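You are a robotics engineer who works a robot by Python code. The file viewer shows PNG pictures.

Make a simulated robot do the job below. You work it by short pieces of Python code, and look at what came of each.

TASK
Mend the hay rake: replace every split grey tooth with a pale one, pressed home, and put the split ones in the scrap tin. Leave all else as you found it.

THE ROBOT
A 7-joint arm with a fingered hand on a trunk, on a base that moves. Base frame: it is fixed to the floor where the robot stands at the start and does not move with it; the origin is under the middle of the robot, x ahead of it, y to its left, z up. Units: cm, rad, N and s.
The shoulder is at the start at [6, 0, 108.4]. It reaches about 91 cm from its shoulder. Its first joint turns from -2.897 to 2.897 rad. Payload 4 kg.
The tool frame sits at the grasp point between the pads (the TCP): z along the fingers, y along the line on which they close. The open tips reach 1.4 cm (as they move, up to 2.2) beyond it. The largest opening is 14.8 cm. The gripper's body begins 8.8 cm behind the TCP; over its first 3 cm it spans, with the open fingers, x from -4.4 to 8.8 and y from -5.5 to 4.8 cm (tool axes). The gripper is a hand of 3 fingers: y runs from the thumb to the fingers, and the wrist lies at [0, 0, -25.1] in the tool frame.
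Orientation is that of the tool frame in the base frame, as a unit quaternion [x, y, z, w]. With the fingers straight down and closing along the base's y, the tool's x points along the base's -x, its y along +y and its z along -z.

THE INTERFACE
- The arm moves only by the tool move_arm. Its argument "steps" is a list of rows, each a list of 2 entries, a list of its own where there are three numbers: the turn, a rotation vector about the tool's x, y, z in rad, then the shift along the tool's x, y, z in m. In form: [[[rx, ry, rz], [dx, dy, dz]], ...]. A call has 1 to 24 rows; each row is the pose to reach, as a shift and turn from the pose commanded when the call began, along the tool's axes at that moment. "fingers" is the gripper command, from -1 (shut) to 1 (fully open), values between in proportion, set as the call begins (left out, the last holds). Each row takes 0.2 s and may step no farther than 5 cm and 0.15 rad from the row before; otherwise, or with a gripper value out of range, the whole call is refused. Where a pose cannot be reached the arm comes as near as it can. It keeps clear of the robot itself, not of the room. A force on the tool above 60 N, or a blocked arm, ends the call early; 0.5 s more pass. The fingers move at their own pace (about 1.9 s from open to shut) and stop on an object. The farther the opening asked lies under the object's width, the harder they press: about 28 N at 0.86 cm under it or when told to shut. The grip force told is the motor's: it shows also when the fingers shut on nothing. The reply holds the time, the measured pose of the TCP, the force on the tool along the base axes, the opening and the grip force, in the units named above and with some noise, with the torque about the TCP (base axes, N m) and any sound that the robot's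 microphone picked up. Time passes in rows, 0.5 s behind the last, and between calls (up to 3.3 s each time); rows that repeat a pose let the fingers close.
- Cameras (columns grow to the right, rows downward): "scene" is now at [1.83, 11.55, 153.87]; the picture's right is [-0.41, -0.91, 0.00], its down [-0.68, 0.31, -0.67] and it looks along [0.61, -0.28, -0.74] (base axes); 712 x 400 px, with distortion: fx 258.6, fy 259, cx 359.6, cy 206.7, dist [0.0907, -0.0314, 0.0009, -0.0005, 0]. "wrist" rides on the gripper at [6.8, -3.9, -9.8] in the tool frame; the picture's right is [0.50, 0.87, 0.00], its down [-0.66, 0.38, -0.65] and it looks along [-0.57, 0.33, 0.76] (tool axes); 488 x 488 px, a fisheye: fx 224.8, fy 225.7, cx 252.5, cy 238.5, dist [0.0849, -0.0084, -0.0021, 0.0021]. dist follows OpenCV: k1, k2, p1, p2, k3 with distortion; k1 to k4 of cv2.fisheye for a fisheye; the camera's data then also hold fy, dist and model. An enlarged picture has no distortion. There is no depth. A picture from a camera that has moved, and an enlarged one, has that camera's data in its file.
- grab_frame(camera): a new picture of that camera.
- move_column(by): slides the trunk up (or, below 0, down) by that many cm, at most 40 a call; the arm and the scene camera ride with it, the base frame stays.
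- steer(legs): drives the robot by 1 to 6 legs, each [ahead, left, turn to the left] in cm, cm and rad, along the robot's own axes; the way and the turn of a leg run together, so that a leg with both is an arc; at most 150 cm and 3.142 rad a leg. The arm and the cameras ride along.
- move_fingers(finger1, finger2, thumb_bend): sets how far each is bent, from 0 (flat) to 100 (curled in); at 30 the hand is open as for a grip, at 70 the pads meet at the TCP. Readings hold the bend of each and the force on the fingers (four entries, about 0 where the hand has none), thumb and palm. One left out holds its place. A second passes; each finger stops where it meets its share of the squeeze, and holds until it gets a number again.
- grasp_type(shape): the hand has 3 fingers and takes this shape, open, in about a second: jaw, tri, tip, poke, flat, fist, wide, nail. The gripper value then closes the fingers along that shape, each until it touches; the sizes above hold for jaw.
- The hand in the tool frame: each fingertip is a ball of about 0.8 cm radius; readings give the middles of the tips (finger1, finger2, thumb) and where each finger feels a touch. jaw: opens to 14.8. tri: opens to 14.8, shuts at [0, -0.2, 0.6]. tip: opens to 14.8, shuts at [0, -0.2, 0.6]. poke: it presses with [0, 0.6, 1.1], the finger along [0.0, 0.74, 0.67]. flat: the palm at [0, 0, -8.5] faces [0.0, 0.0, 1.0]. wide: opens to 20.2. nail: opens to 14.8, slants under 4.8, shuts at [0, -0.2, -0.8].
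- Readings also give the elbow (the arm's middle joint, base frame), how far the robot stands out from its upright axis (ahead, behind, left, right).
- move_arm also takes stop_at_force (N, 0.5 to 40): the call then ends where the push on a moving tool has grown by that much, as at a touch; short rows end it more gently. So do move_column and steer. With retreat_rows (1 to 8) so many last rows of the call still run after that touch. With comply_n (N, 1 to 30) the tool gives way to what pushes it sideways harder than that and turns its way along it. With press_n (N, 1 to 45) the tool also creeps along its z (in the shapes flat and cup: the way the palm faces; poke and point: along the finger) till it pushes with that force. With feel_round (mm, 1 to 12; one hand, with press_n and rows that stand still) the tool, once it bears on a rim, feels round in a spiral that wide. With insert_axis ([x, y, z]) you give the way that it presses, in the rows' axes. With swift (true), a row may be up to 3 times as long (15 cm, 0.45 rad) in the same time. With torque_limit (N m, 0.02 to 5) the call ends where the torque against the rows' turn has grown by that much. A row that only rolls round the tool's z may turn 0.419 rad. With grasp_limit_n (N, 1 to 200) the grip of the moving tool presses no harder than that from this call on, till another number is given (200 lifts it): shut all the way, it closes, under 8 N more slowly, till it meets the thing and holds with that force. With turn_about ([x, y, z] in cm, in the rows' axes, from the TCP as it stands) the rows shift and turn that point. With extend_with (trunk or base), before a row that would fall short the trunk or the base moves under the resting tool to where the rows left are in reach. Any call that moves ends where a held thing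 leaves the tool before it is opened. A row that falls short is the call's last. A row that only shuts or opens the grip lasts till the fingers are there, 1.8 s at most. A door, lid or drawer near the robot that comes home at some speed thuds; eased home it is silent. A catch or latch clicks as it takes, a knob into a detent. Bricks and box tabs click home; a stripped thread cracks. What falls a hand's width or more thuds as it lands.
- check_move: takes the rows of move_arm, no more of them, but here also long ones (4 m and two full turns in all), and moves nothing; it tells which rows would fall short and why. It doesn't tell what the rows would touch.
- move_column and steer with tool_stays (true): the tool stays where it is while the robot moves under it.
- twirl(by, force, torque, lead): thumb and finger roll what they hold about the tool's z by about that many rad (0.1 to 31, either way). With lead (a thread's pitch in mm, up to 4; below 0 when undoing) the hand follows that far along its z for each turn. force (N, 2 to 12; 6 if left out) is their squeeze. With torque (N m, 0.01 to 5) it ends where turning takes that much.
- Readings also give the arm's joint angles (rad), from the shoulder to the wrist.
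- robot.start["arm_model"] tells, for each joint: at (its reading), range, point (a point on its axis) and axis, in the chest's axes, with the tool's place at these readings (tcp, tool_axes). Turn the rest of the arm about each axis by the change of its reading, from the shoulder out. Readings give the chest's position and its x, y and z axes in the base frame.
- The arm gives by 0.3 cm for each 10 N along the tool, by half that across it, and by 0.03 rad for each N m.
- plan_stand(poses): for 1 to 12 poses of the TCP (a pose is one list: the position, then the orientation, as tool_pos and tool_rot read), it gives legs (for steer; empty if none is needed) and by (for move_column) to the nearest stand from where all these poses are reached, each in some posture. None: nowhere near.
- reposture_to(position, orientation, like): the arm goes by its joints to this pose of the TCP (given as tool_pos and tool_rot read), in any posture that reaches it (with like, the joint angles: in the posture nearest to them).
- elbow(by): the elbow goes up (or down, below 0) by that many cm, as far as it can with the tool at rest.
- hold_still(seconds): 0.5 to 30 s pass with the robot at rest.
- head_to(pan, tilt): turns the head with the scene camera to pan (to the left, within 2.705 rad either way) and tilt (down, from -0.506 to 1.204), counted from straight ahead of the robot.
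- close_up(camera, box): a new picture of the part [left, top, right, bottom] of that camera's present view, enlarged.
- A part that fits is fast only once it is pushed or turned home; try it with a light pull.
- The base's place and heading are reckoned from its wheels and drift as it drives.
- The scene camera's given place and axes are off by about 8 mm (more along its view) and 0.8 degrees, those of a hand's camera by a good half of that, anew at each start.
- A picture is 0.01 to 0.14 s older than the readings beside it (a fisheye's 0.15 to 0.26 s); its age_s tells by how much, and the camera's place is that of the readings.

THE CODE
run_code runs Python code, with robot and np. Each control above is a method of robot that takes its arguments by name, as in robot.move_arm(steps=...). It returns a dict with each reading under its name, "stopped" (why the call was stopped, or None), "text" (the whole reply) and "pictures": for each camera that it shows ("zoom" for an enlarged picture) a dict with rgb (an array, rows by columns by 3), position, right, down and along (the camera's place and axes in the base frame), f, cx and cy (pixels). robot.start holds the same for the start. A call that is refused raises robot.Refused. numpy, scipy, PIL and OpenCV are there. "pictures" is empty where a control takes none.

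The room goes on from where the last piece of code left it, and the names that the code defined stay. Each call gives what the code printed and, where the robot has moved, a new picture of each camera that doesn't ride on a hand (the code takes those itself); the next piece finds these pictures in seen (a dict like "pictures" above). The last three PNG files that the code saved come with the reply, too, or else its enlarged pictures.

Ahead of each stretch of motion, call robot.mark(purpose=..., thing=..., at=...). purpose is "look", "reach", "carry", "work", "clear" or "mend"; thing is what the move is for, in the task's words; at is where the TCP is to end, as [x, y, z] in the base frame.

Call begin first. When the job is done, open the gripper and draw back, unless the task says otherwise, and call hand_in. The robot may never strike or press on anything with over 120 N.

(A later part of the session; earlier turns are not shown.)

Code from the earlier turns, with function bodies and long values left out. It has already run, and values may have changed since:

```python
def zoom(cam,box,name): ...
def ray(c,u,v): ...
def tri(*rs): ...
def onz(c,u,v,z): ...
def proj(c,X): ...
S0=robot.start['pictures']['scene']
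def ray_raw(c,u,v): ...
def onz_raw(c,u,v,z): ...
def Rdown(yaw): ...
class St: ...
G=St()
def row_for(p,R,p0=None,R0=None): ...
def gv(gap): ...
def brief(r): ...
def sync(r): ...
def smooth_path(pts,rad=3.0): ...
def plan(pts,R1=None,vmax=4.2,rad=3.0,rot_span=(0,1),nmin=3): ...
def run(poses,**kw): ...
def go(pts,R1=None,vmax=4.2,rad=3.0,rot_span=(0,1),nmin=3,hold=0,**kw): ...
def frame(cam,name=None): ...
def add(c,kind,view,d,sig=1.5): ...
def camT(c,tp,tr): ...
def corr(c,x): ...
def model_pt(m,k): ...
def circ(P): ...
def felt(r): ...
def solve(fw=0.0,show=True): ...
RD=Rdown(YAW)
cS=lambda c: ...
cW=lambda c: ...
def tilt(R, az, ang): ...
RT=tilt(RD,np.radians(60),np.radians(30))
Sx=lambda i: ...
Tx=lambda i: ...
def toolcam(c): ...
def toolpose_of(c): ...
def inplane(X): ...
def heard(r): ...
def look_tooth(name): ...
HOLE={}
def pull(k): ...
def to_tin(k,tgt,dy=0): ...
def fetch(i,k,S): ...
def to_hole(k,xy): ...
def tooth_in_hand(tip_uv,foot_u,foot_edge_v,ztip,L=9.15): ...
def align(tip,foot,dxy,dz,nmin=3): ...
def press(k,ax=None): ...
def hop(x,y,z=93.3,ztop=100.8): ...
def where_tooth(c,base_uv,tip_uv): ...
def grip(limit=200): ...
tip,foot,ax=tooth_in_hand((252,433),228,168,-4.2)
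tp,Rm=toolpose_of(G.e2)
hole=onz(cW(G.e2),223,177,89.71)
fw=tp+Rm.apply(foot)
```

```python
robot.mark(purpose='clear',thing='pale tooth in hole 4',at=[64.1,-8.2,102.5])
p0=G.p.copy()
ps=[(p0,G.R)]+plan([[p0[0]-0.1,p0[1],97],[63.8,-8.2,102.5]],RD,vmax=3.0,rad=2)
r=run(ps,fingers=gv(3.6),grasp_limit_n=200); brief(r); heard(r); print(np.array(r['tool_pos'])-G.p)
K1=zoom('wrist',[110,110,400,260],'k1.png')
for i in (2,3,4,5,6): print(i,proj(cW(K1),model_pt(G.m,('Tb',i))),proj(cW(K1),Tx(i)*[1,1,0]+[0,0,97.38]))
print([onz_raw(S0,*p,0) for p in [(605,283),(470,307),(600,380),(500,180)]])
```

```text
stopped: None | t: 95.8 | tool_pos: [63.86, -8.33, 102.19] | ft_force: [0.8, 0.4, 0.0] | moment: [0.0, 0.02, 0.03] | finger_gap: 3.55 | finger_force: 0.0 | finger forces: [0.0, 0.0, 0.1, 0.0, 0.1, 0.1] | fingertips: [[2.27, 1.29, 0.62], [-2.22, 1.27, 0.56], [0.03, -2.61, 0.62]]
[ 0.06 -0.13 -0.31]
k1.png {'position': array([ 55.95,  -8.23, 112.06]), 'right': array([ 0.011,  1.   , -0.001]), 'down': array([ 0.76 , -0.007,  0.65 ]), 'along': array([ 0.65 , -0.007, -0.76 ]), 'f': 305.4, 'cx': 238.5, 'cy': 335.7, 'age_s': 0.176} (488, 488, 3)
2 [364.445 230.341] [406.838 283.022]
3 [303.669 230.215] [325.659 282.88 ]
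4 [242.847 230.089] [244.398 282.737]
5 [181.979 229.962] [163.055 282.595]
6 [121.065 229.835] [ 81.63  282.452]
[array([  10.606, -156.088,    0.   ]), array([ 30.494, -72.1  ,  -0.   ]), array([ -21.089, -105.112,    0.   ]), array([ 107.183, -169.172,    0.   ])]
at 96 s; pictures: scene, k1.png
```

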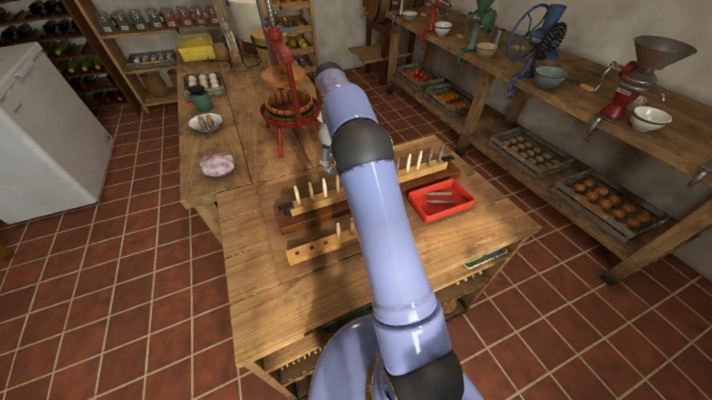

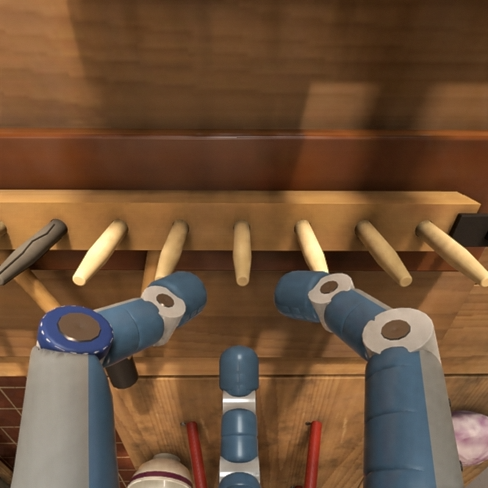

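```python
T=Tx(12); print(T)
robot.mark(purpose='reach',thing='split grey tooth 12',at=[float(T[0]),float(T[1]),102.2])
r=robot.steer(legs=[[0,-36.7,0]]); print(r['text']); sync(r); G.last=r
K2=zoom('wrist',[110,110,400,260],'k2.png')
K3=zoom('wrist',[190,120,310,240],'k3.png')
for i in (10,11,12,13): print(i,proj(cW(K2),model_pt(G.m,('Tb',i))),proj(cW(K2),model_pt(G.m,('Tt',i))))
```

```text
[ 63.645 -44.961  89.706]
t: 98.2
tool_pos: [64.2, -44.31, 102.19]
tool_rot: [0.263, 0.965, 0.001, -0.002]
ft_force: [0.0, -0.2, 0.0]
moment: [0.0, -0.01, 0.01]
finger_gap: 3.55
finger_force: 0.1
shape: jaw
bend: [60.0, 60.0, 60.0]
finger forces: [0.0, 0.0, 0.1, 0.0, 0.0, 0.0]
fingertips: [[2.27, 1.29, 0.62], [-2.22, 1.27, 0.56], [0.03, -2.61, 0.62]]
joint angles: [0.049, 0.778, -0.19, 0.995, 0.136, 1.384, -1.248]
elbow: [32.65, -38.0, 130.19]
trunk travel left (down, up): [-52.0, 7.0]
robot x, y, heading: [0.03, -36.03, 0.01]
stands out: [70.4, 28.5, 30.8, 29.9]
chest position: [0.34, -36.26, 108.48]
chest axes: [[1.0, 0.003, -0.0001], [-0.003, 1.0, 0.0006], [0.0001, -0.0006, 1.0]]
head pan, tilt: [-0.424, 0.834]
k2.png {'position': array([ 56.3 , -44.19, 112.09]), 'right': array([0.011, 1.   , 0.002]), 'down': array([ 0.759, -0.009,  0.651]), 'along': array([ 0.651, -0.005, -0.759]), 'f': 305.4, 'cx': 238.5, 'cy': 335.7, 'age_s': 0.162} (488, 488, 3)
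k3.png {'position': array([ 56.3 , -44.19, 112.09]), 'right': array([0.011, 1.   , 0.002]), 'down': array([ 0.759, -0.009,  0.651]), 'along': array([ 0.651, -0.005, -0.759]), 'f': 833.6, 'cx': 254.5, 'cy': 481.3, 'age_s': 0.162} (488, 488, 3)
10 [353.974 219.143] [394.279 269.611]
11 [291.891 219.062] [310.775 269.556]
12 [229.709 218.981] [227.112 269.132]
13 [167.428 218.9  ] [143.408 269.076]
at 98 s; pictures: scene, k2.png, k3.png
```

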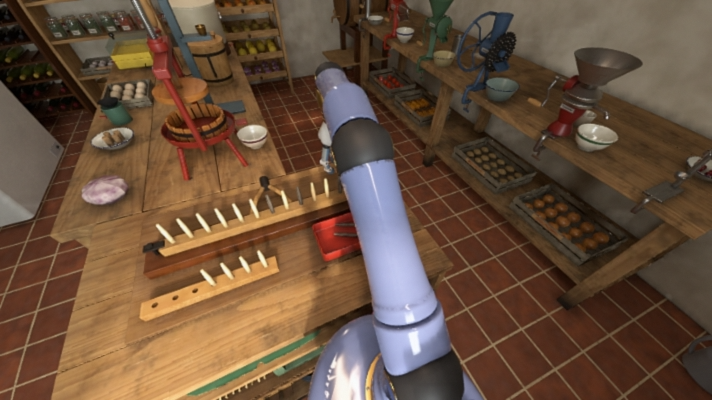

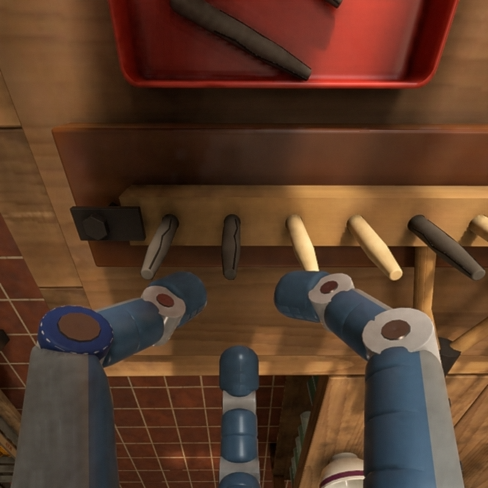

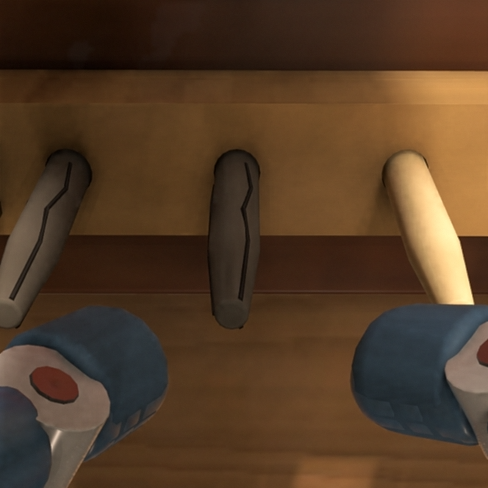

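```python
obs={12:(237,172),13:(68,172),11:(405,173)}
for i,uv in obs.items():
    X=onz(cW(K3),*uv,89.71); print(i,X,X-Tx(i))
print('tip12',onz(cW(K3),231,314,97.34))
for i,uv in {9:(418,224),10:(356,223),11:(293,222.5),12:(232,222),13:(170,222)}.items():
    X=onz(cW(K2),*uv,89.71); print(i,X,X-Tx(i))
for i,uv in {9:(479,274),10:(396,274),12:(230,274),13:(147,274)}.items():
    X=onz(cW(K2),*uv,97.36); print('tip',i,X,X-Tx(i))
Z6=zoom('scene',[130,160,350,330],'z6.png')
for k in [('St',4),('St',7),('Sb',4),('Sb',7),('Tt',1),('Tt',7)]: print(k,proj(cS(Z6),model_pt(G.m,k)))
```

```text
12 [ 63.898 -44.789  89.71 ] [0.253 0.171 0.004]
13 [ 63.846 -49.406  89.71 ] [0.259 0.164 0.004]
11 [ 63.978 -40.191  89.71 ] [0.275 0.16  0.004]
tip12 [ 63.973 -44.816  97.34 ]
9 [ 64.177 -30.846  89.71 ] [0.359 0.285 0.004]
10 [ 64.049 -35.52   89.71 ] [0.289 0.22  0.004]
11 [ 63.958 -40.24   89.71 ] [0.256 0.11  0.004]
12 [ 63.869 -44.795  89.71 ] [0.224 0.165 0.004]
13 [ 63.817 -49.415  89.71 ] [0.23  0.156 0.004]
tip 9 [ 64.102 -30.897  97.36 ] [0.284 0.234 7.654]
tip 10 [ 64.047 -35.543  97.36 ] [0.287 0.198 7.654]
tip 12 [ 63.937 -44.808  97.36 ] [0.292 0.152 7.654]
tip 13 [ 63.882 -49.428  97.36 ] [0.294 0.143 7.654]
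z6.png {'position': array([  2.12, -24.62, 153.99]), 'right': array([-0.409, -0.912, -0.001]), 'down': array([-0.677,  0.304, -0.671]), 'along': array([ 0.612, -0.274, -0.742]), 'f': 615.1, 'cx': 626.8, 'cy': 110.5, 'age_s': 0.032} (398, 712, 3)
('St', 4) [265.997 257.823]
('St', 7) [392.87  215.547]
('Sb', 4) [293.53  289.361]
('Sb', 7) [409.812 248.662]
('Tt', 1) [168.88  152.281]
('Tt', 7) [411.77   84.388]
at 98 s; pictures: z6.png
```

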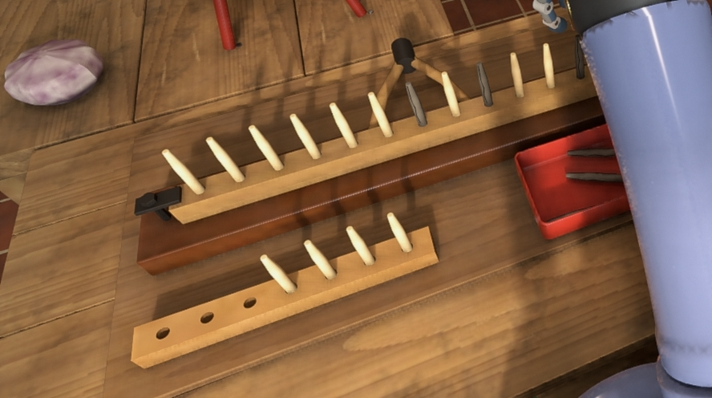

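```python
OFF=np.array([0.27,0.17,0])
T=Tx(12)+OFF
robot.mark(purpose='reach',thing='split grey tooth 12',at=[float(T[0]),float(T[1]),93.2])
r=go([[T[0],T[1],99.5],[T[0],T[1],93.2]],RD,vmax=2.8,rad=1.5,rot_span=(0,0.5)); print(np.array(r['tool_pos'])-G.p)
B8=look_tooth('b8.png')
```

```text
stopped: None | t: 100.0 | tool_pos: [63.91, -44.48, 93.18] | ft_force: [0.0, 0.4, -0.7] | moment: [0.02, 0.0, 0.03] | finger_gap: 3.55 | finger_force: 0.0 | finger forces: [0.0, 0.0, 0.0, 0.0, 0.0, 0.1] | fingertips: [[2.27, 1.29, 0.62], [-2.27, 1.3, 0.59], [0.03, -2.61, 0.62]]
[-0.005  0.311 -0.02 ]
b8.png {'position': array([ 55.97, -44.56, 102.98]), 'right': array([0.008, 1.   , 0.001]), 'down': array([ 0.759, -0.007,  0.651]), 'along': array([ 0.651, -0.004, -0.759]), 'f': 688.5, 'cx': 235.3, 'cy': 255.8, 'age_s': 0.163} (488, 488, 3)
at 100 s; pictures: scene, b8.png
```

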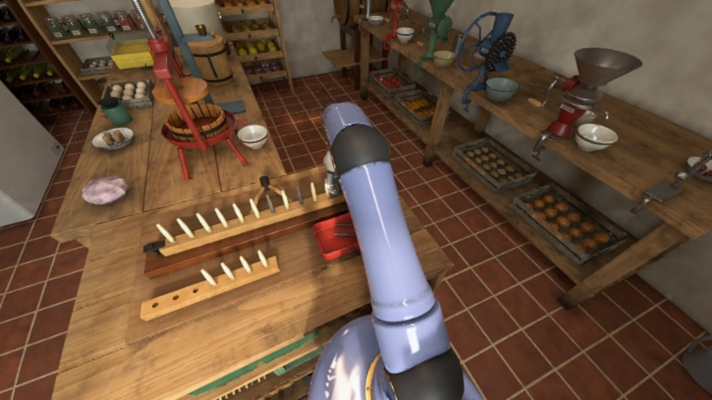

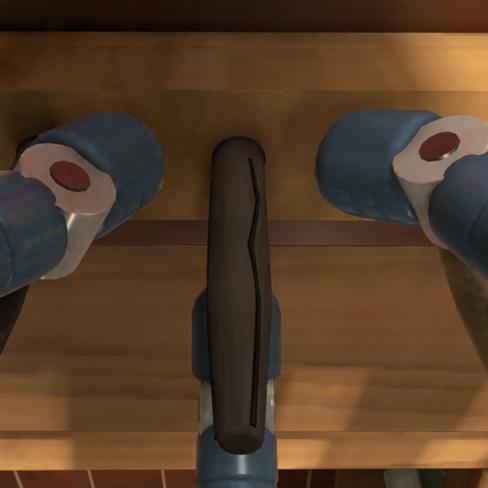

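```python
where_tooth(B8,(238,158),(241,439))
pull(12)
to_tin(12,[48.6,-45.0,89.7])
```

```text
tool [ 63.772 -44.62   93.151] base [ 63.898 -44.639  89.71 ] tip [ 63.967 -44.636  97.35 ] base-tool [ 0.125 -0.019] tip-tool [ 0.195 -0.016]
stopped: None | t: 102.4 | tool_pos: [63.76, -44.65, 93.23] | ft_force: [0.5, 0.9, -0.2] | moment: [0.01, -0.07, 0.01] | finger_gap: 0.74 | finger_force: 20.1 | finger forces: [17.7, 19.3, 0.0, 0.0, 16.5, 0.0] | fingertips: [[1.01, 0.47, 0.58], [-1.04, 0.63, 0.57], [0.0, -0.96, 0.49]]
touch [[0.52, 0.21, 0.56], [-0.6, 0.44, 0.58], [0.06, -0.5, 0.5]]
tips circle [-0.047  0.145] 1.11 -> [ 63.874 -44.549  93.23 ]
touch circle [-0.086  0.099] 0.62 -> [ 63.885 -44.609  93.229]
stopped: None | t: 104.6 | tool_pos: [63.73, -44.64, 96.42] | ft_force: [-0.6, -0.1, -0.7] | moment: [0.01, 0.0, 0.0] | finger_gap: 0.73 | finger_force: 19.4 | finger forces: [18.9, 20.6, 0.0, 0.0, 16.3, 0.0] | fingertips: [[0.86, 0.48, 0.55], [-1.04, 0.63, 0.57], [0.0, -0.96, 0.49]]
['heard: pop']
pull12.png {'position': array([ 56.01, -44.68, 106.25]), 'right': array([0.009, 1.   , 0.001]), 'down': array([ 0.76 , -0.008,  0.65 ]), 'along': array([ 0.65 , -0.005, -0.76 ]), 'f': 675.3, 'cx': 235.1, 'cy': 323.1, 'age_s': 0.162} (488, 488, 3)
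stopped: None | t: 107.0 | tool_pos: [48.58, -44.66, 89.65] | ft_force: [0.1, 0.5, 0.1] | moment: [-0.01, 0.0, 0.03] | finger_gap: 0.73 | finger_force: 19.8 | finger forces: [20.2, 21.8, 0.0, 0.0, 14.7, 0.0] | fingertips: [[0.87, 0.62, 0.57], [-1.04, 0.63, 0.57], [0.01, -0.75, 0.49]]
stopped: None | t: 108.5 | tool_pos: [48.61, -44.65, 89.67] | ft_force: [-0.9, 0.4, 0.7] | moment: [-0.01, 0.0, 0.02] | finger_gap: 3.71 | finger_force: 0.1 | finger forces: [0.1, 0.0, 0.0, 0.1, 0.0, 0.1] | fingertips: [[2.27, 1.36, 0.51], [-2.35, 1.31, 0.56], [0.01, -2.6, 0.6]]
at 109 s; pictures: scene, pull12.png, tin12.png
```

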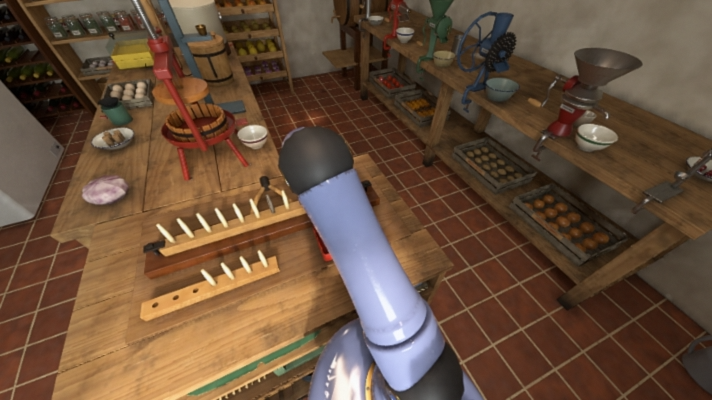

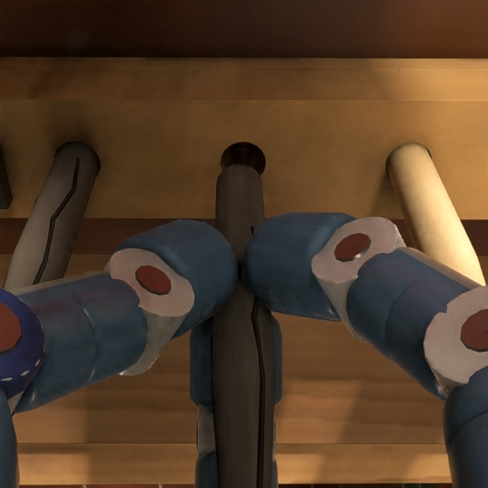

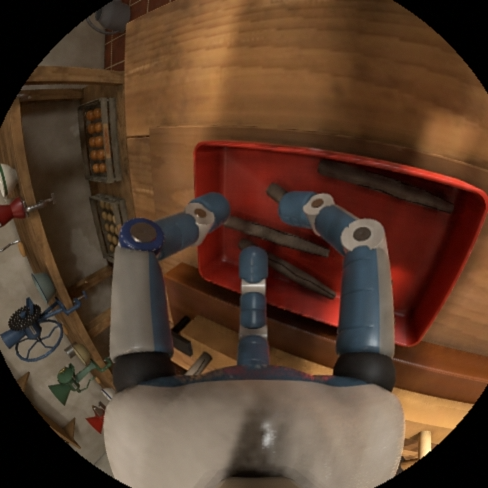

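```python
G.p=G.p+[-0.06,0.22,-0.02]; OFF=np.array([0.25,0.36,0])
def reach_spare(k,S):
    robot.mark(purpose='reach',thing=f'pale tooth for hole {k}',at=[float(S[0]),float(S[1]),88.75])
    p0=G.p.copy()
    ps=plan([[p0[0]+0.5,p0[1]+2,98],[S[0],S[1],98.0],[S[0],S[1],88.75]],RD,rad=[6,2.5],rot_span=(0.08,0.62))
    ck=robot.check_move(steps=[row_for(p,R) for p,R in ps]); assert 'every row' in ck['text'],ck['text']
    r=run(ps); brief(r); heard(r); print('err',np.array(r['tool_pos'])-G.p)
    G.pre=look_tooth(f'pre{k}.png')
reach_spare(12,Sx(7)+OFF+[0.08,0.05,0])
```

```text
stopped: None | t: 111.8 | tool_pos: [48.96, -15.37, 88.58] | ft_force: [-0.3, -0.1, 0.7] | moment: [0.03, -0.02, -0.02] | finger_gap: 3.71 | finger_force: 0.0 | finger forces: [0.1, 0.1, 0.0, 0.1, 0.0, 0.1] | fingertips: [[2.27, 1.36, 0.51], [-2.35, 1.31, 0.56], [0.01, -2.6, 0.6]]
err [ 0.156 -0.159 -0.17 ]
pre12.png {'position': array([ 40.93, -15.28,  98.53]), 'right': array([ 0.011,  1.   , -0.002]), 'down': array([ 0.758, -0.007,  0.652]), 'along': array([ 0.652, -0.009, -0.758]), 'f': 688.5, 'cx': 235.3, 'cy': 255.8, 'age_s': 0.192} (488, 488, 3)
at 112 s; pictures: scene, pre12.png
```

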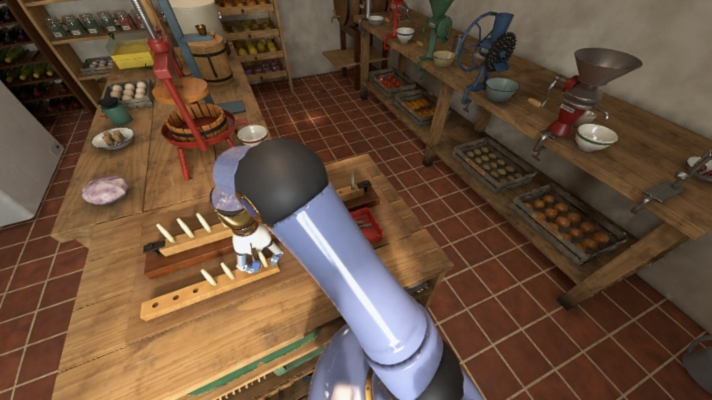

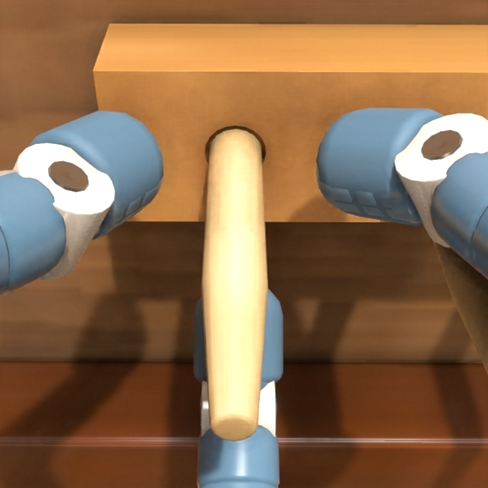

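```python
print(inplane(onz(toolcam(G.pre),234,426,-4.24)),inplane(onz(toolcam(G.pre),236,151,3.25)))
r,X,off,R1=grip(7.5); G.ztip=r['tool_pos'][2]-92.886
G.post=look_tooth('post12.png')
assert off<0.25
print(onz(cW(HOLE[12]['pic2']),243,162,89.71))
to_hole(12,(63.97,-44.55))
```

```text
[-0.209 -0.11  -4.24 ] [-0.174 -0.068  3.25 ]
stopped: None | t: 113.8 | tool_pos: [48.95, -15.38, 88.6] | ft_force: [0.0, 0.8, -0.7] | moment: [0.01, 0.0, 0.01] | finger_gap: 1.04 | finger_force: 7.4 | finger forces: [6.4, 6.3, 0.0, 0.1, 6.1, 0.0] | fingertips: [[0.93, 0.55, 0.45], [-0.93, 0.48, 0.5], [0.05, -1.24, 0.54]]
touch [[0.56, 0.32, 0.52], [-0.42, 0.21, 0.55], [0.01, -0.58, 0.47]]
tips circle [ 0.024 -0.116] 1.12 -> [ 48.871 -15.468  88.6  ]
touch circle [ 0.102 -0.018] 0.57 -> [ 48.853 -15.344  88.6  ]
post12.png {'position': array([ 40.92, -15.29,  98.55]), 'right': array([ 0.011,  1.   , -0.003]), 'down': array([ 0.758, -0.006,  0.653]), 'along': array([ 0.652, -0.009, -0.758]), 'f': 688.5, 'cx': 235.3, 'cy': 255.8, 'age_s': 0.165} (488, 488, 3)
[ 63.881 -44.608  89.71 ]
stopped: None | t: 117.5 | tool_pos: [63.99, -44.71, 95.39] | ft_force: [0.9, -0.8, -0.1] | moment: [0.01, 0.01, 0.02] | finger_gap: 0.99 | finger_force: 7.2 | finger forces: [6.1, 5.6, 0.0, 0.0, 6.2, 0.0] | fingertips: [[1.1, 0.61, 0.56], [-0.93, 0.48, 0.5], [0.05, -1.24, 0.54]]
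err [ 0.02 -0.16 -0.11]
over12.png {'position': array([ 55.93, -44.6 , 105.28]), 'right': array([ 0.009,  1.   , -0.001]), 'down': array([ 0.758, -0.006,  0.652]), 'along': array([ 0.652, -0.007, -0.758]), 'f': 688.5, 'cx': 235.3, 'cy': 255.8, 'age_s': 0.165} (488, 488, 3)
foot12.png {'position': array([ 55.93, -44.6 , 105.28]), 'right': array([ 0.009,  1.   , -0.001]), 'down': array([ 0.758, -0.006,  0.652]), 'along': array([ 0.652, -0.007, -0.758]), 'f': 1767.4, 'cx': 223.4, 'cy': 593.9, 'age_s': 0.165} (488, 488, 3)
at 117 s; pictures: scene, post12.png, over12.png, foot12.png
```

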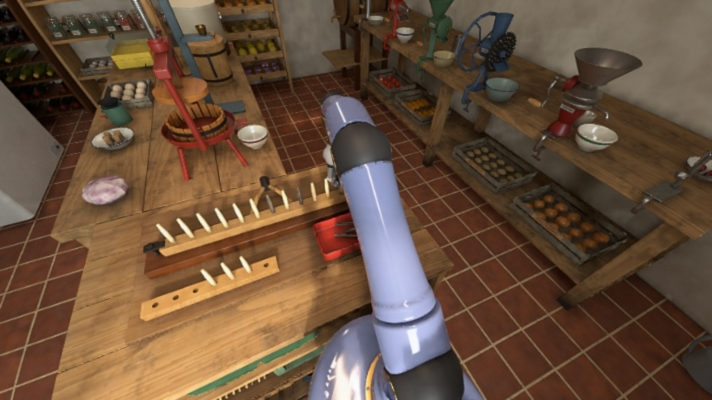

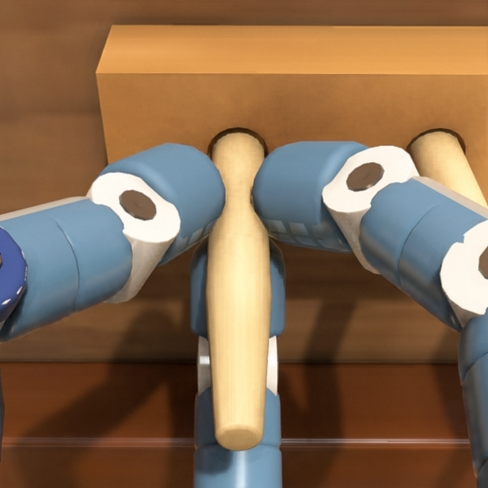

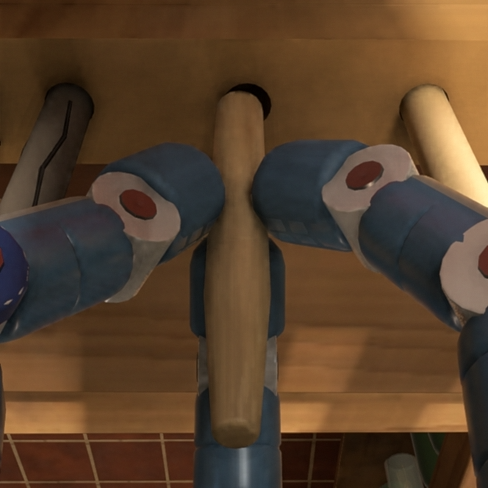

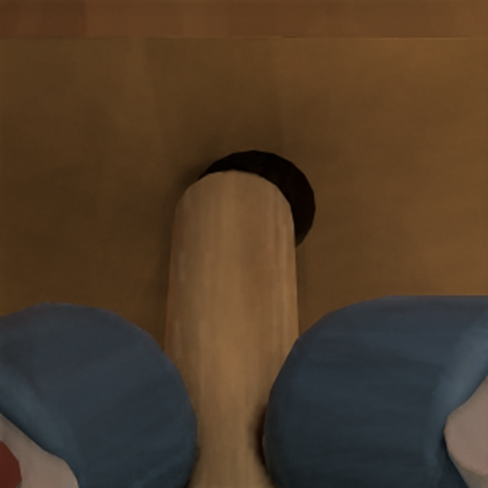

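```python
def measure(tip_uv,fu,fv,hole_uv,ztip):
    tip,foot,ax=tooth_in_hand(tip_uv,fu,fv,ztip)
    tp,Rm=toolpose_of(G.e2)
    hole=onz(cW(G.e2),*hole_uv,89.71); fw=tp+Rm.apply(foot)
    print('hole',hole,'foot',fw,'d',hole-fw); return tip,foot,hole-fw
def press(k,limit=20):
    robot.mark(purpose='work',thing=f'pale tooth into hole {k}',at=[float(G.p[0]),float(G.p[1]),93.0])
    ax=G.R.inv().apply([0,0,-1])
    r=run([(G.p,G.R)]*8,press_n=25,feel_round=3,insert_axis=[float(a) for a in ax],grasp_limit_n=limit); brief(r); heard(r); print(r.get('mean force'))
    G.e4=zoom('wrist',[180,160,330,310],f'in{k}.png'); return r
tip,foot,d=measure((236,432),234,170,(252,204),-4.25)
assert np.abs(d[:2]).max()<0.35
r=align(tip,foot,d[:2],-0.2,nmin=2)
G.e3=zoom('wrist',[225,165,285,225],'al12.png')
r=press(12)
```

```text
tip [-0.073 -0.083 -4.25 ] foot [-0.256  0.026  4.9  ] at grip [-0.168 -0.026  0.5  ] lean deg 1.3322461284006746
hole [ 63.718 -44.497  89.71 ] foot [ 63.472 -44.675  90.56 ] d [ 0.246  0.178 -0.85 ]
stopped: None | t: 118.3 | tool_pos: [64.18, -44.42, 95.24] | ft_force: [-0.7, 0.6, 1.0] | moment: [0.0, 0.01, -0.01] | finger_gap: 0.99 | finger_force: 7.5 | finger forces: [6.2, 5.6, 0.0, 0.1, 6.2, 0.0] | fingertips: [[1.1, 0.61, 0.56], [-0.93, 0.48, 0.5], [0.05, -1.24, 0.54]]
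al12.png {'position': array([ 56.18, -44.13, 104.9 ]), 'right': array([ 0.01 ,  1.   , -0.012]), 'down': array([0.742, 0.001, 0.67 ]), 'along': array([ 0.67 , -0.016, -0.742]), 'f': 1767.4, 'cx': 223.4, 'cy': 593.9, 'age_s': 0.161} (488, 488, 3)
stopped: stopped in row 8: it sank and bears again, or is held from two sides; the commanded pose is now the measured one | t: 127.5 | tool_pos: [64.11, -44.56, 93.0] | ft_force: [-2.2, -0.8, 5.2] | moment: [-0.04, 0.05, 0.02] | finger_gap: 1.09 | finger_force: 20.1 | finger forces: [19.4, 17.5, 0.0, 0.0, 19.0, 0.0] | fingertips: [[0.9, 0.52, 0.6], [-0.73, 0.37, 0.35], [0.0, -1.1, 0.47]]
['the tool went since the first touch: [-0.05, -0.17, -2.17]', 'heard: snap']
[-0.17, -0.14, 4.9]
in12.png {'position': array([ 55.93, -44.33, 102.61]), 'right': array([ 0.009,  1.   , -0.015]), 'down': array([0.741, 0.004, 0.672]), 'along': array([ 0.672, -0.017, -0.741]), 'f': 688.5, 'cx': 235.3, 'cy': 255.8, 'age_s': 0.164} (488, 488, 3)
at 128 s; pictures: scene, al12.png, in12.png
```

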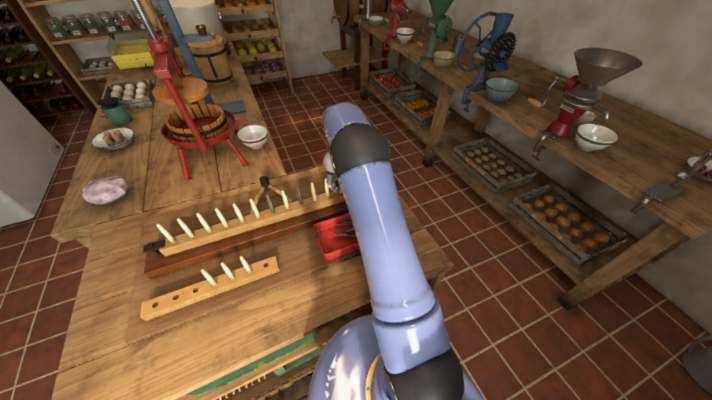

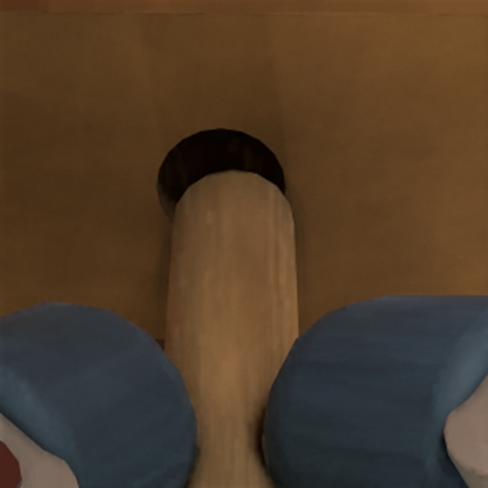

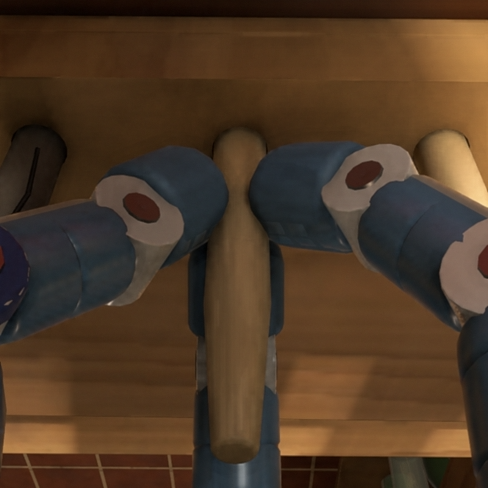

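```python
T=Tx(13)+OFF
robot.mark(purpose='reach',thing='split grey tooth 13',at=[float(T[0]),float(T[1]),93.2])
r=hop(T[0],T[1],z=93.2)
B9=look_tooth('b9.png'); F9=frame('wrist','f9.png')
```

```text
stopped: None | t: 131.5 | tool_pos: [63.85, -49.02, 92.94] | ft_force: [0.1, 0.1, 0.8] | moment: [0.04, 0.03, 0.01] | finger_gap: 3.68 | finger_force: 0.1 | finger forces: [0.0, 0.1, 0.1, 0.1, 0.0, 0.1] | fingertips: [[2.29, 1.34, 0.61], [-2.1, 1.28, 0.48], [-0.01, -2.51, 0.54]]
cmd [ 63.837 -49.21   93.2  ] err [ 0.013  0.19  -0.26 ]
b9.png {'position': array([ 55.94, -49.12, 102.61]), 'right': array([0.01 , 1.   , 0.005]), 'down': array([ 0.755, -0.011,  0.655]), 'along': array([ 0.655, -0.002, -0.755]), 'f': 688.5, 'cx': 235.3, 'cy': 255.8, 'age_s': 0.183} (488, 488, 3)
at 132 s; pictures: scene, b9.png, f9.png
```

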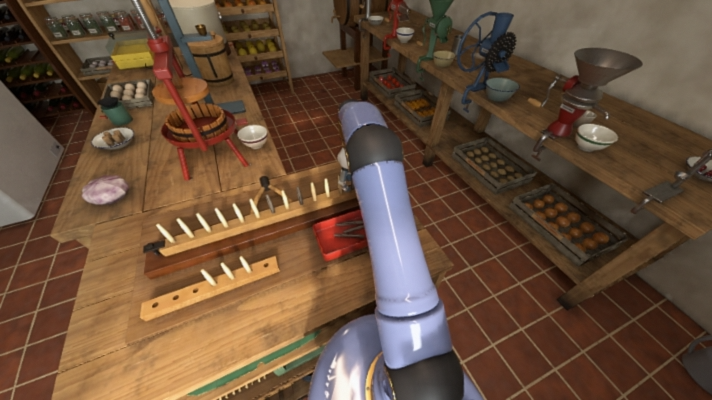

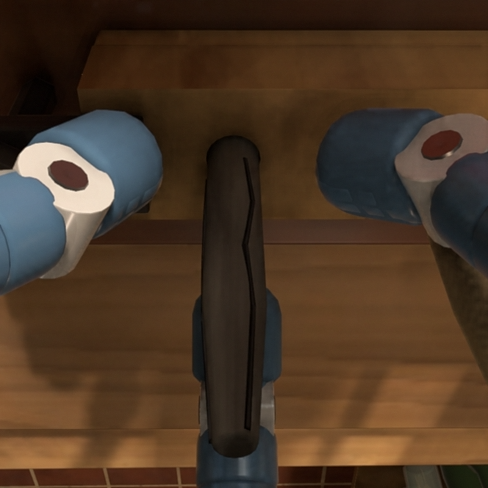

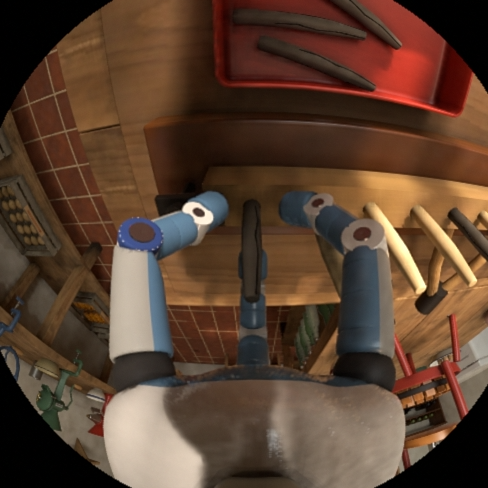

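```python
G.p=G.p+[0,0.1,-0.15]
def to_tin(k,tgt):
    p0=G.p.copy(); tgt=np.array(tgt,float)
    mid=np.array([51.5,tgt[1]+(p0[1]-tgt[1])*0.3,100])
    ps=plan([[p0[0]-0.5,p0[1],101.4],mid,[tgt[0]+0.2,tgt[1]+0.5,95],tgt],RT,rad=[2.5,8,4],rot_span=(0.25,0.92))
    ck=robot.check_move(steps=[row_for(p,R) for p,R in ps]); assert 'every row' in ck['text'],ck['text']
    robot.mark(purpose='carry',thing=f'split grey tooth {k} to the scrap tin',at=[float(v) for v in tgt])
    r=run(ps,grasp_limit_n=12); brief(r); heard(r)
    assert r['stopped'] is None and r['finger_gap']>0.3
    robot.mark(purpose='clear',thing=f'split grey tooth {k} in the scrap tin',at=[float(v) for v in tgt])
    r=run([(G.p,RT)],fingers=gv(3.6)); brief(r); heard(r)
    frame('wrist',f'tin{k}.png')
pull(13)
to_tin(13,[49.0,-40.5,89.9])
reach_spare(13,Sx(6)+OFF+[0.03,0.1,0])
```

```text
stopped: None | t: 133.7 | tool_pos: [63.83, -49.04, 92.91] | ft_force: [-0.6, -0.4, 0.1] | moment: [0.01, -0.02, -0.03] | finger_gap: 0.9 | finger_force: 19.5 | finger forces: [15.8, 17.8, 0.0, 0.0, 17.6, 0.0] | fingertips: [[0.84, 0.53, 0.48], [-1.04, 0.65, 0.53], [0.04, -1.11, 0.48]]
touch [[0.5, 0.19, 0.45], [-0.61, 0.3, 0.44], [-0.06, -0.63, 0.44]]
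tips circle [-0.138 -0.008] 1.12 -> [ 63.945 -49.117  92.91 ]
touch circle [-0.081 -0.015] 0.62 -> [ 63.892 -49.094  92.91 ]
stopped: None | t: 136.3 | tool_pos: [63.89, -49.03, 96.21] | ft_force: [0.4, 0.1, -0.2] | moment: [0.01, -0.04, 0.02] | finger_gap: 0.87 | finger_force: 19.9 | finger forces: [16.0, 19.3, 0.0, 0.0, 18.4, 0.0] | fingertips: [[0.84, 0.53, 0.48], [-0.98, 0.76, 0.47], [0.04, -1.11, 0.48]]
['heard: pop']
pull13.png {'position': array([ 55.96, -48.97, 106.05]), 'right': array([0.009, 1.   , 0.006]), 'down': array([ 0.755, -0.011,  0.655]), 'along': array([ 0.655, -0.001, -0.755]), 'f': 675.3, 'cx': 235.1, 'cy': 323.1, 'age_s': 0.163} (488, 488, 3)
stopped: None | t: 138.8 | tool_pos: [49.08, -40.56, 89.76] | ft_force: [-0.6, -0.1, 0.5] | moment: [0.0, -0.01, 0.03] | finger_gap: 0.7 | finger_force: 8.0 | finger forces: [6.3, 9.4, 0.1, 0.0, 8.1, 0.0] | fingertips: [[0.91, 0.53, 0.62], [-0.95, 0.73, 0.64], [0.02, -1.15, 0.61]]
stopped: None | t: 140.1 | tool_pos: [49.07, -40.55, 89.79] | ft_force: [0.0, 0.0, 0.4] | moment: [0.02, 0.0, -0.01] | finger_gap: 3.45 | finger_force: 0.0 | finger forces: [0.1, 0.0, 0.1, 0.0, 0.0, 0.0] | fingertips: [[2.21, 1.27, 0.65], [-2.13, 1.27, 0.67], [0.01, -2.59, 0.61]]
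stopped: None | t: 143.7 | tool_pos: [48.92, -10.69, 88.45] | ft_force: [-0.5, -0.3, 0.3] | moment: [0.0, 0.01, 0.01] | finger_gap: 3.5 | finger_force: 0.1 | finger forces: [0.0, 0.0, 0.0, 0.1, 0.1, 0.1] | fingertips: [[2.21, 1.27, 0.65], [-2.13, 1.27, 0.67], [0.01, -2.59, 0.61]]
err [ 0.107 -0.03  -0.3  ]
pre13.png {'position': array([ 41.03, -10.53,  98.28]), 'right': array([ 0.012,  1.   , -0.002]), 'down': array([ 0.756, -0.008,  0.655]), 'along': array([ 0.655, -0.009, -0.756]), 'f': 688.5, 'cx': 235.3, 'cy': 255.8, 'age_s': 0.192} (488, 488, 3)
at 144 s; pictures: scene, pull13.png, tin13.png, pre13.png
```

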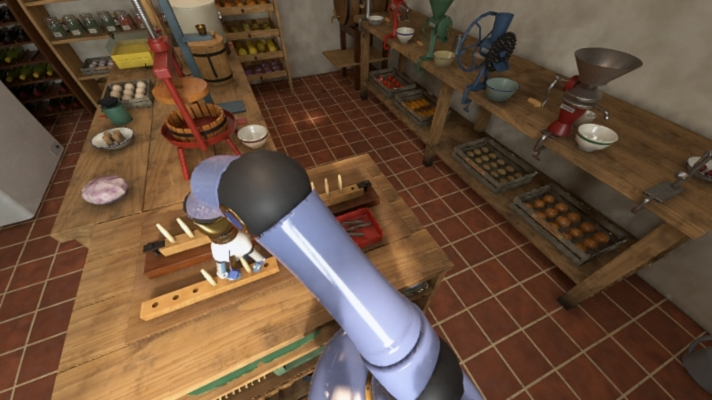

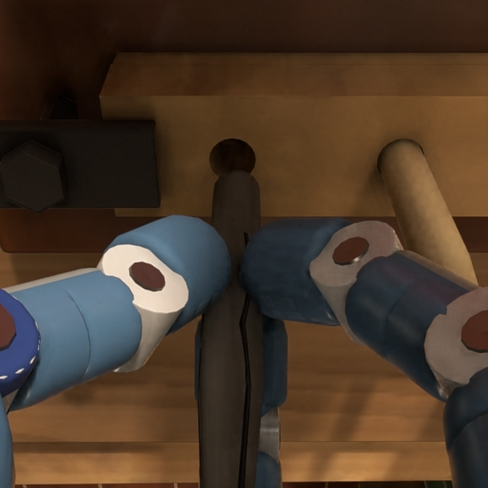

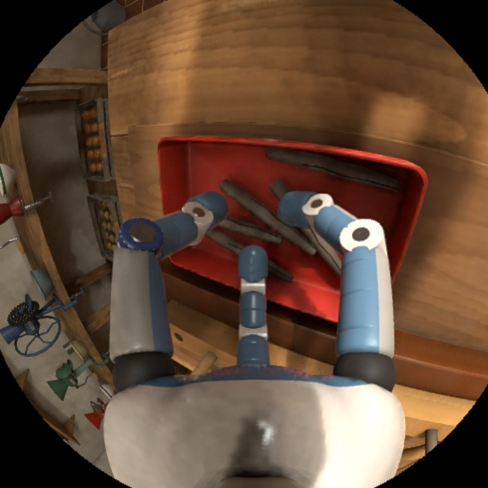

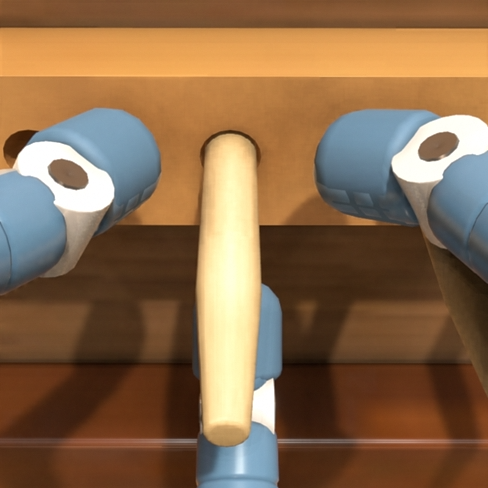

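```python
def grip_spare(tip_uv,base_uv):
    z=G.last['tool_pos'][2]
    t=inplane(onz(toolcam(G.pre),*tip_uv,z-92.886)); b=inplane(onz(toolcam(G.pre),*base_uv,z-85.39))
    c=0.35*t+0.65*b; print('tooth in hand',t,b)
    sh=np.array([c[0]+0.15,c[1]+0.08,0])*0.8
    p=G.p+sh if np.linalg.norm(sh)>0.06 else G.p
    r=run([(p,G.R)]*2,fingers=-1,grasp_limit_n=7.5); brief(r); print('touch',r.get('touch'))
    if r['finger_force']<4:
        r=run([(p,G.R)],fingers=-1); brief(r)
    felt(r); c1,R1=circ(r['fingertips']); G.ztip=r['tool_pos'][2]-92.886
    assert np.linalg.norm(c1)<0.25 and 1.0<R1<1.35
grip_spare((226,433),(230,155))
print(onz(cW(HOLE[13]['pic2']),232.5,159,89.71))
to_hole(13,(64.05,-49.08))
```

```text
tooth in hand [-0.32  -0.223 -4.436] [-0.19  -0.204  3.06 ]
stopped: None | t: 144.6 | tool_pos: [48.68, -10.74, 88.6] | ft_force: [-0.7, -0.3, 0.2] | moment: [-0.01, -0.01, -0.02] | finger_gap: 1.21 | finger_force: 0.1 | finger forces: [0.0, 0.0, 0.0, 0.0, 0.0, 0.0] | fingertips: [[1.5, 0.81, 0.63], [-1.27, 0.69, 0.6], [-0.03, -1.44, 0.57]]
touch None
stopped: None | t: 145.3 | tool_pos: [48.68, -10.75, 88.59] | ft_force: [0.0, -0.7, 0.1] | moment: [-0.03, -0.03, 0.03] | finger_gap: 0.71 | finger_force: 7.3 | finger forces: [6.8, 6.9, 0.0, 0.0, 7.0, 0.1] | fingertips: [[1.18, 0.67, 0.57], [-0.96, 0.54, 0.54], [0.09, -0.96, 0.64]]
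tips circle [0.135 0.189] 1.15 -> [ 48.66  -10.518  88.59 ]
touch circle [0.071 0.227] 0.63 -> [ 48.734 -10.518  88.59 ]
[ 63.788 -49.1    89.71 ]
stopped: None | t: 149.6 | tool_pos: [63.91, -49.14, 95.19] | ft_force: [0.4, -0.2, -0.3] | moment: [-0.03, 0.03, -0.01] | finger_gap: 0.6 | finger_force: 5.2 | finger forces: [4.8, 5.1, 0.0, 0.1, 4.4, 0.0] | fingertips: [[1.18, 0.67, 0.57], [-0.96, 0.54, 0.54], [0.09, -0.96, 0.64]]
err [-0.14 -0.06 -0.31]
over13.png {'position': array([ 56.06, -48.98, 105.15]), 'right': array([0.011, 1.   , 0.   ]), 'down': array([ 0.754, -0.009,  0.656]), 'along': array([ 0.656, -0.007, -0.754]), 'f': 688.5, 'cx': 235.3, 'cy': 255.8, 'age_s': 0.181} (488, 488, 3)
foot13.png {'position': array([ 56.06, -48.98, 105.15]), 'right': array([0.011, 1.   , 0.   ]), 'down': array([ 0.754, -0.009,  0.656]), 'along': array([ 0.656, -0.007, -0.754]), 'f': 1767.4, 'cx': 223.4, 'cy': 593.9, 'age_s': 0.181} (488, 488, 3)
at 150 s; pictures: scene, over13.png, foot13.png
```

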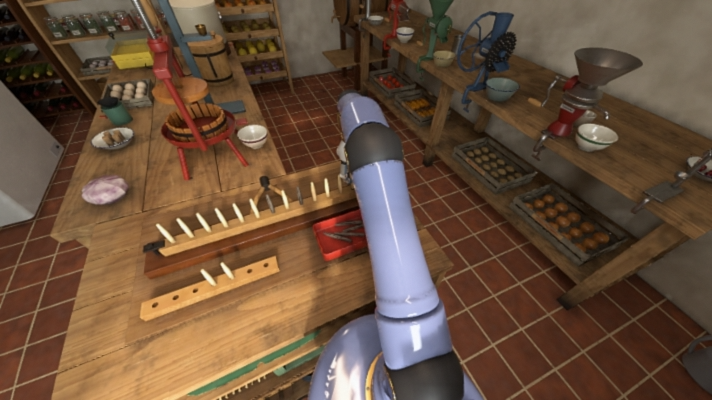

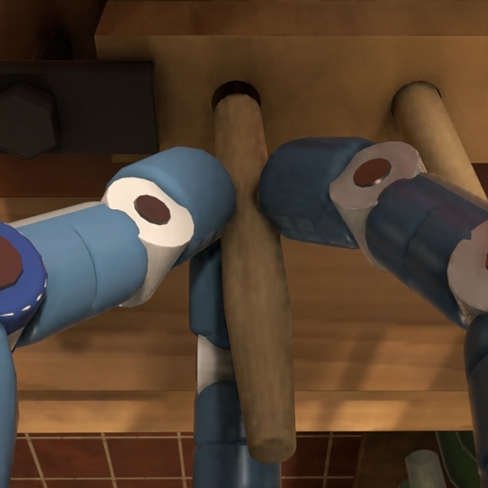

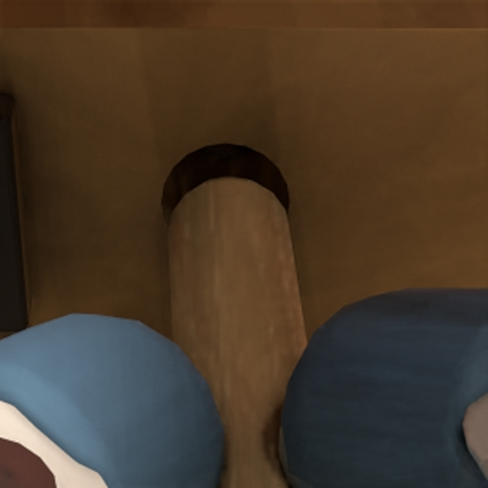

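```python
tip,foot,d=measure((272,449),229,177,(226,199),-4.3)
assert np.abs(d[:2]).max()<0.35
r=align(tip,foot,0.6*d[:2],-0.15,nmin=2)
G.e3=zoom('wrist',[225,165,285,225],'al13.png')
r=press(13,limit=14)
```

```text
tip [ 0.298  0.454 -4.3  ] foot [-0.211 -0.022  4.85 ] at grip [0.031 0.204 0.5  ] lean deg 4.351311066820994
hole [ 63.824 -49.131  89.71 ] foot [ 63.727 -49.096  90.521] d [ 0.098 -0.035 -0.811]
stopped: None | t: 150.3 | tool_pos: [63.74, -49.25, 95.11] | ft_force: [0.3, -1.0, 1.1] | moment: [0.0, 0.0, -0.01] | finger_gap: 0.6 | finger_force: 5.4 | finger forces: [5.2, 5.2, 0.0, 0.1, 4.5, 0.1] | fingertips: [[1.18, 0.67, 0.57], [-0.96, 0.54, 0.54], [0.09, -0.96, 0.64]]
al13.png {'position': array([ 55.38, -49.67, 104.43]), 'right': array([0.011, 0.999, 0.053]), 'down': array([ 0.714, -0.045,  0.699]), 'along': array([ 0.7  ,  0.03 , -0.714]), 'f': 1767.4, 'cx': 223.4, 'cy': 593.9, 'age_s': 0.161} (488, 488, 3)
stopped: stopped in row 8: the held thing left the tool; the commanded pose is now the measured one | t: 161.5 | tool_pos: [63.68, -49.59, 93.5] | ft_force: [0.4, -0.4, -0.2] | moment: [-0.01, 0.02, -0.03] | finger_gap: 0.0 | finger_force: 4.3 | finger forces: [0.0, 0.1, 0.0, 0.1, 0.0, 0.0] | fingertips: [[0.81, 0.45, 0.67], [-0.72, 0.41, 0.72], [0.0, -0.68, 0.7]]
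['the tool went since the first touch: [-0.22, -0.23, -1.54]']
[-0.65, -0.27, 6.16]
in13.png {'position': array([ 55.24, -49.97, 102.68]), 'right': array([0.01 , 0.998, 0.064]), 'down': array([ 0.714, -0.052,  0.698]), 'along': array([ 0.7  ,  0.038, -0.713]), 'f': 688.5, 'cx': 235.3, 'cy': 255.8, 'age_s': 0.188} (488, 488, 3)
at 162 s; pictures: scene, al13.png, in13.png
```

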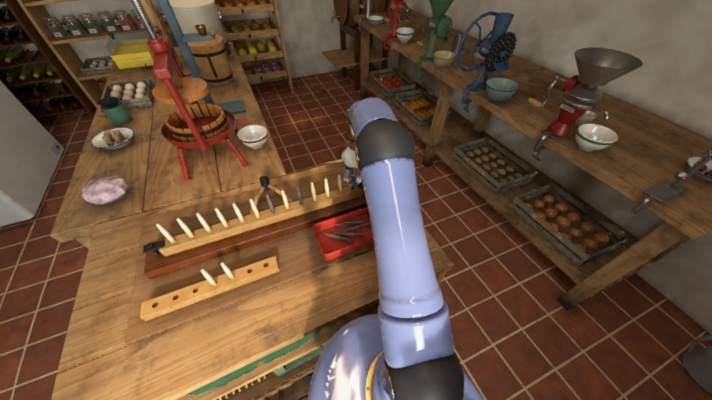

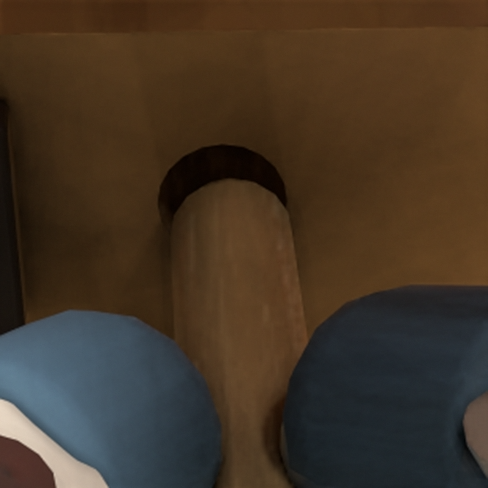

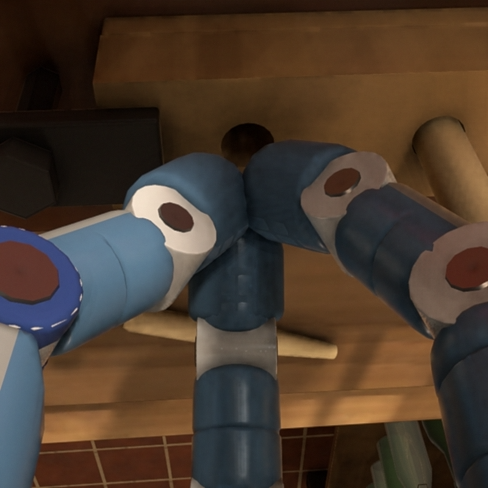

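```python
print(r['text'])
L1=zoom('wrist',[170,200,330,360],'l1.png')
L2=frame('wrist','l2.png')
L3=zoom('scene',[300,140,400,210],'l3.png')
```

```text
t: 161.5
tool_pos: [63.68, -49.59, 93.5]
tool_rot: [0.265, 0.963, 0.038, 0.022]
ft_force: [0.4, -0.4, -0.2]
mean force: [-0.65, -0.27, 6.16]
moment: [-0.01, 0.02, -0.03]
finger_gap: 0.0
finger_force: 4.3
shape: jaw
bend: [68.0, 69.0, 70.0]
finger forces: [0.0, 0.1, 0.0, 0.1, 0.0, 0.0]
fingertips: [[0.81, 0.45, 0.67], [-0.72, 0.41, 0.72], [0.0, -0.68, 0.7]]
joint angles: [0.208, 0.815, -0.108, 1.197, 0.176, 1.094, -1.389]
elbow: [33.01, -41.85, 129.18]
joints allow a turn about the tool's z of: [4.887, -2.094]
the tool went since the first touch: [-0.22, -0.23, -1.54]
trunk travel left (down, up): [-51.9, 7.1]
robot x, y, heading: [0.46, -35.87, 0.007]
stands out: [68.1, 28.5, 30.9, 29.9]
chest position: [0.28, -36.09, 108.48]
chest axes: [[1.0, 0.003, -0.0001], [-0.003, 1.0, 0.0], [0.0001, 0.0, 1.0]]
head pan, tilt: [-0.424, 0.834]
stopped in row 8: the held thing left the tool; the commanded pose is now the measured one
l1.png {'position': array([ 55.24, -49.97, 102.66]), 'right': array([0.01 , 0.998, 0.064]), 'down': array([ 0.714, -0.052,  0.698]), 'along': array([ 0.7  ,  0.038, -0.714]), 'f': 612.6, 'cx': 252.0, 'cy': 113.4, 'age_s': 0.183} (488, 488, 3)
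l3.png {'position': array([  2.12, -24.47, 153.94]), 'right': array([-0.409, -0.912,  0.   ]), 'down': array([-0.676,  0.303, -0.671]), 'along': array([ 0.612, -0.275, -0.741]), 'f': 1478.9, 'cx': 410.1, 'cy': 378.8, 'age_s': 0.053} (398, 712, 3)
at 163 s; pictures: l1.png, l2.png, l3.png
```

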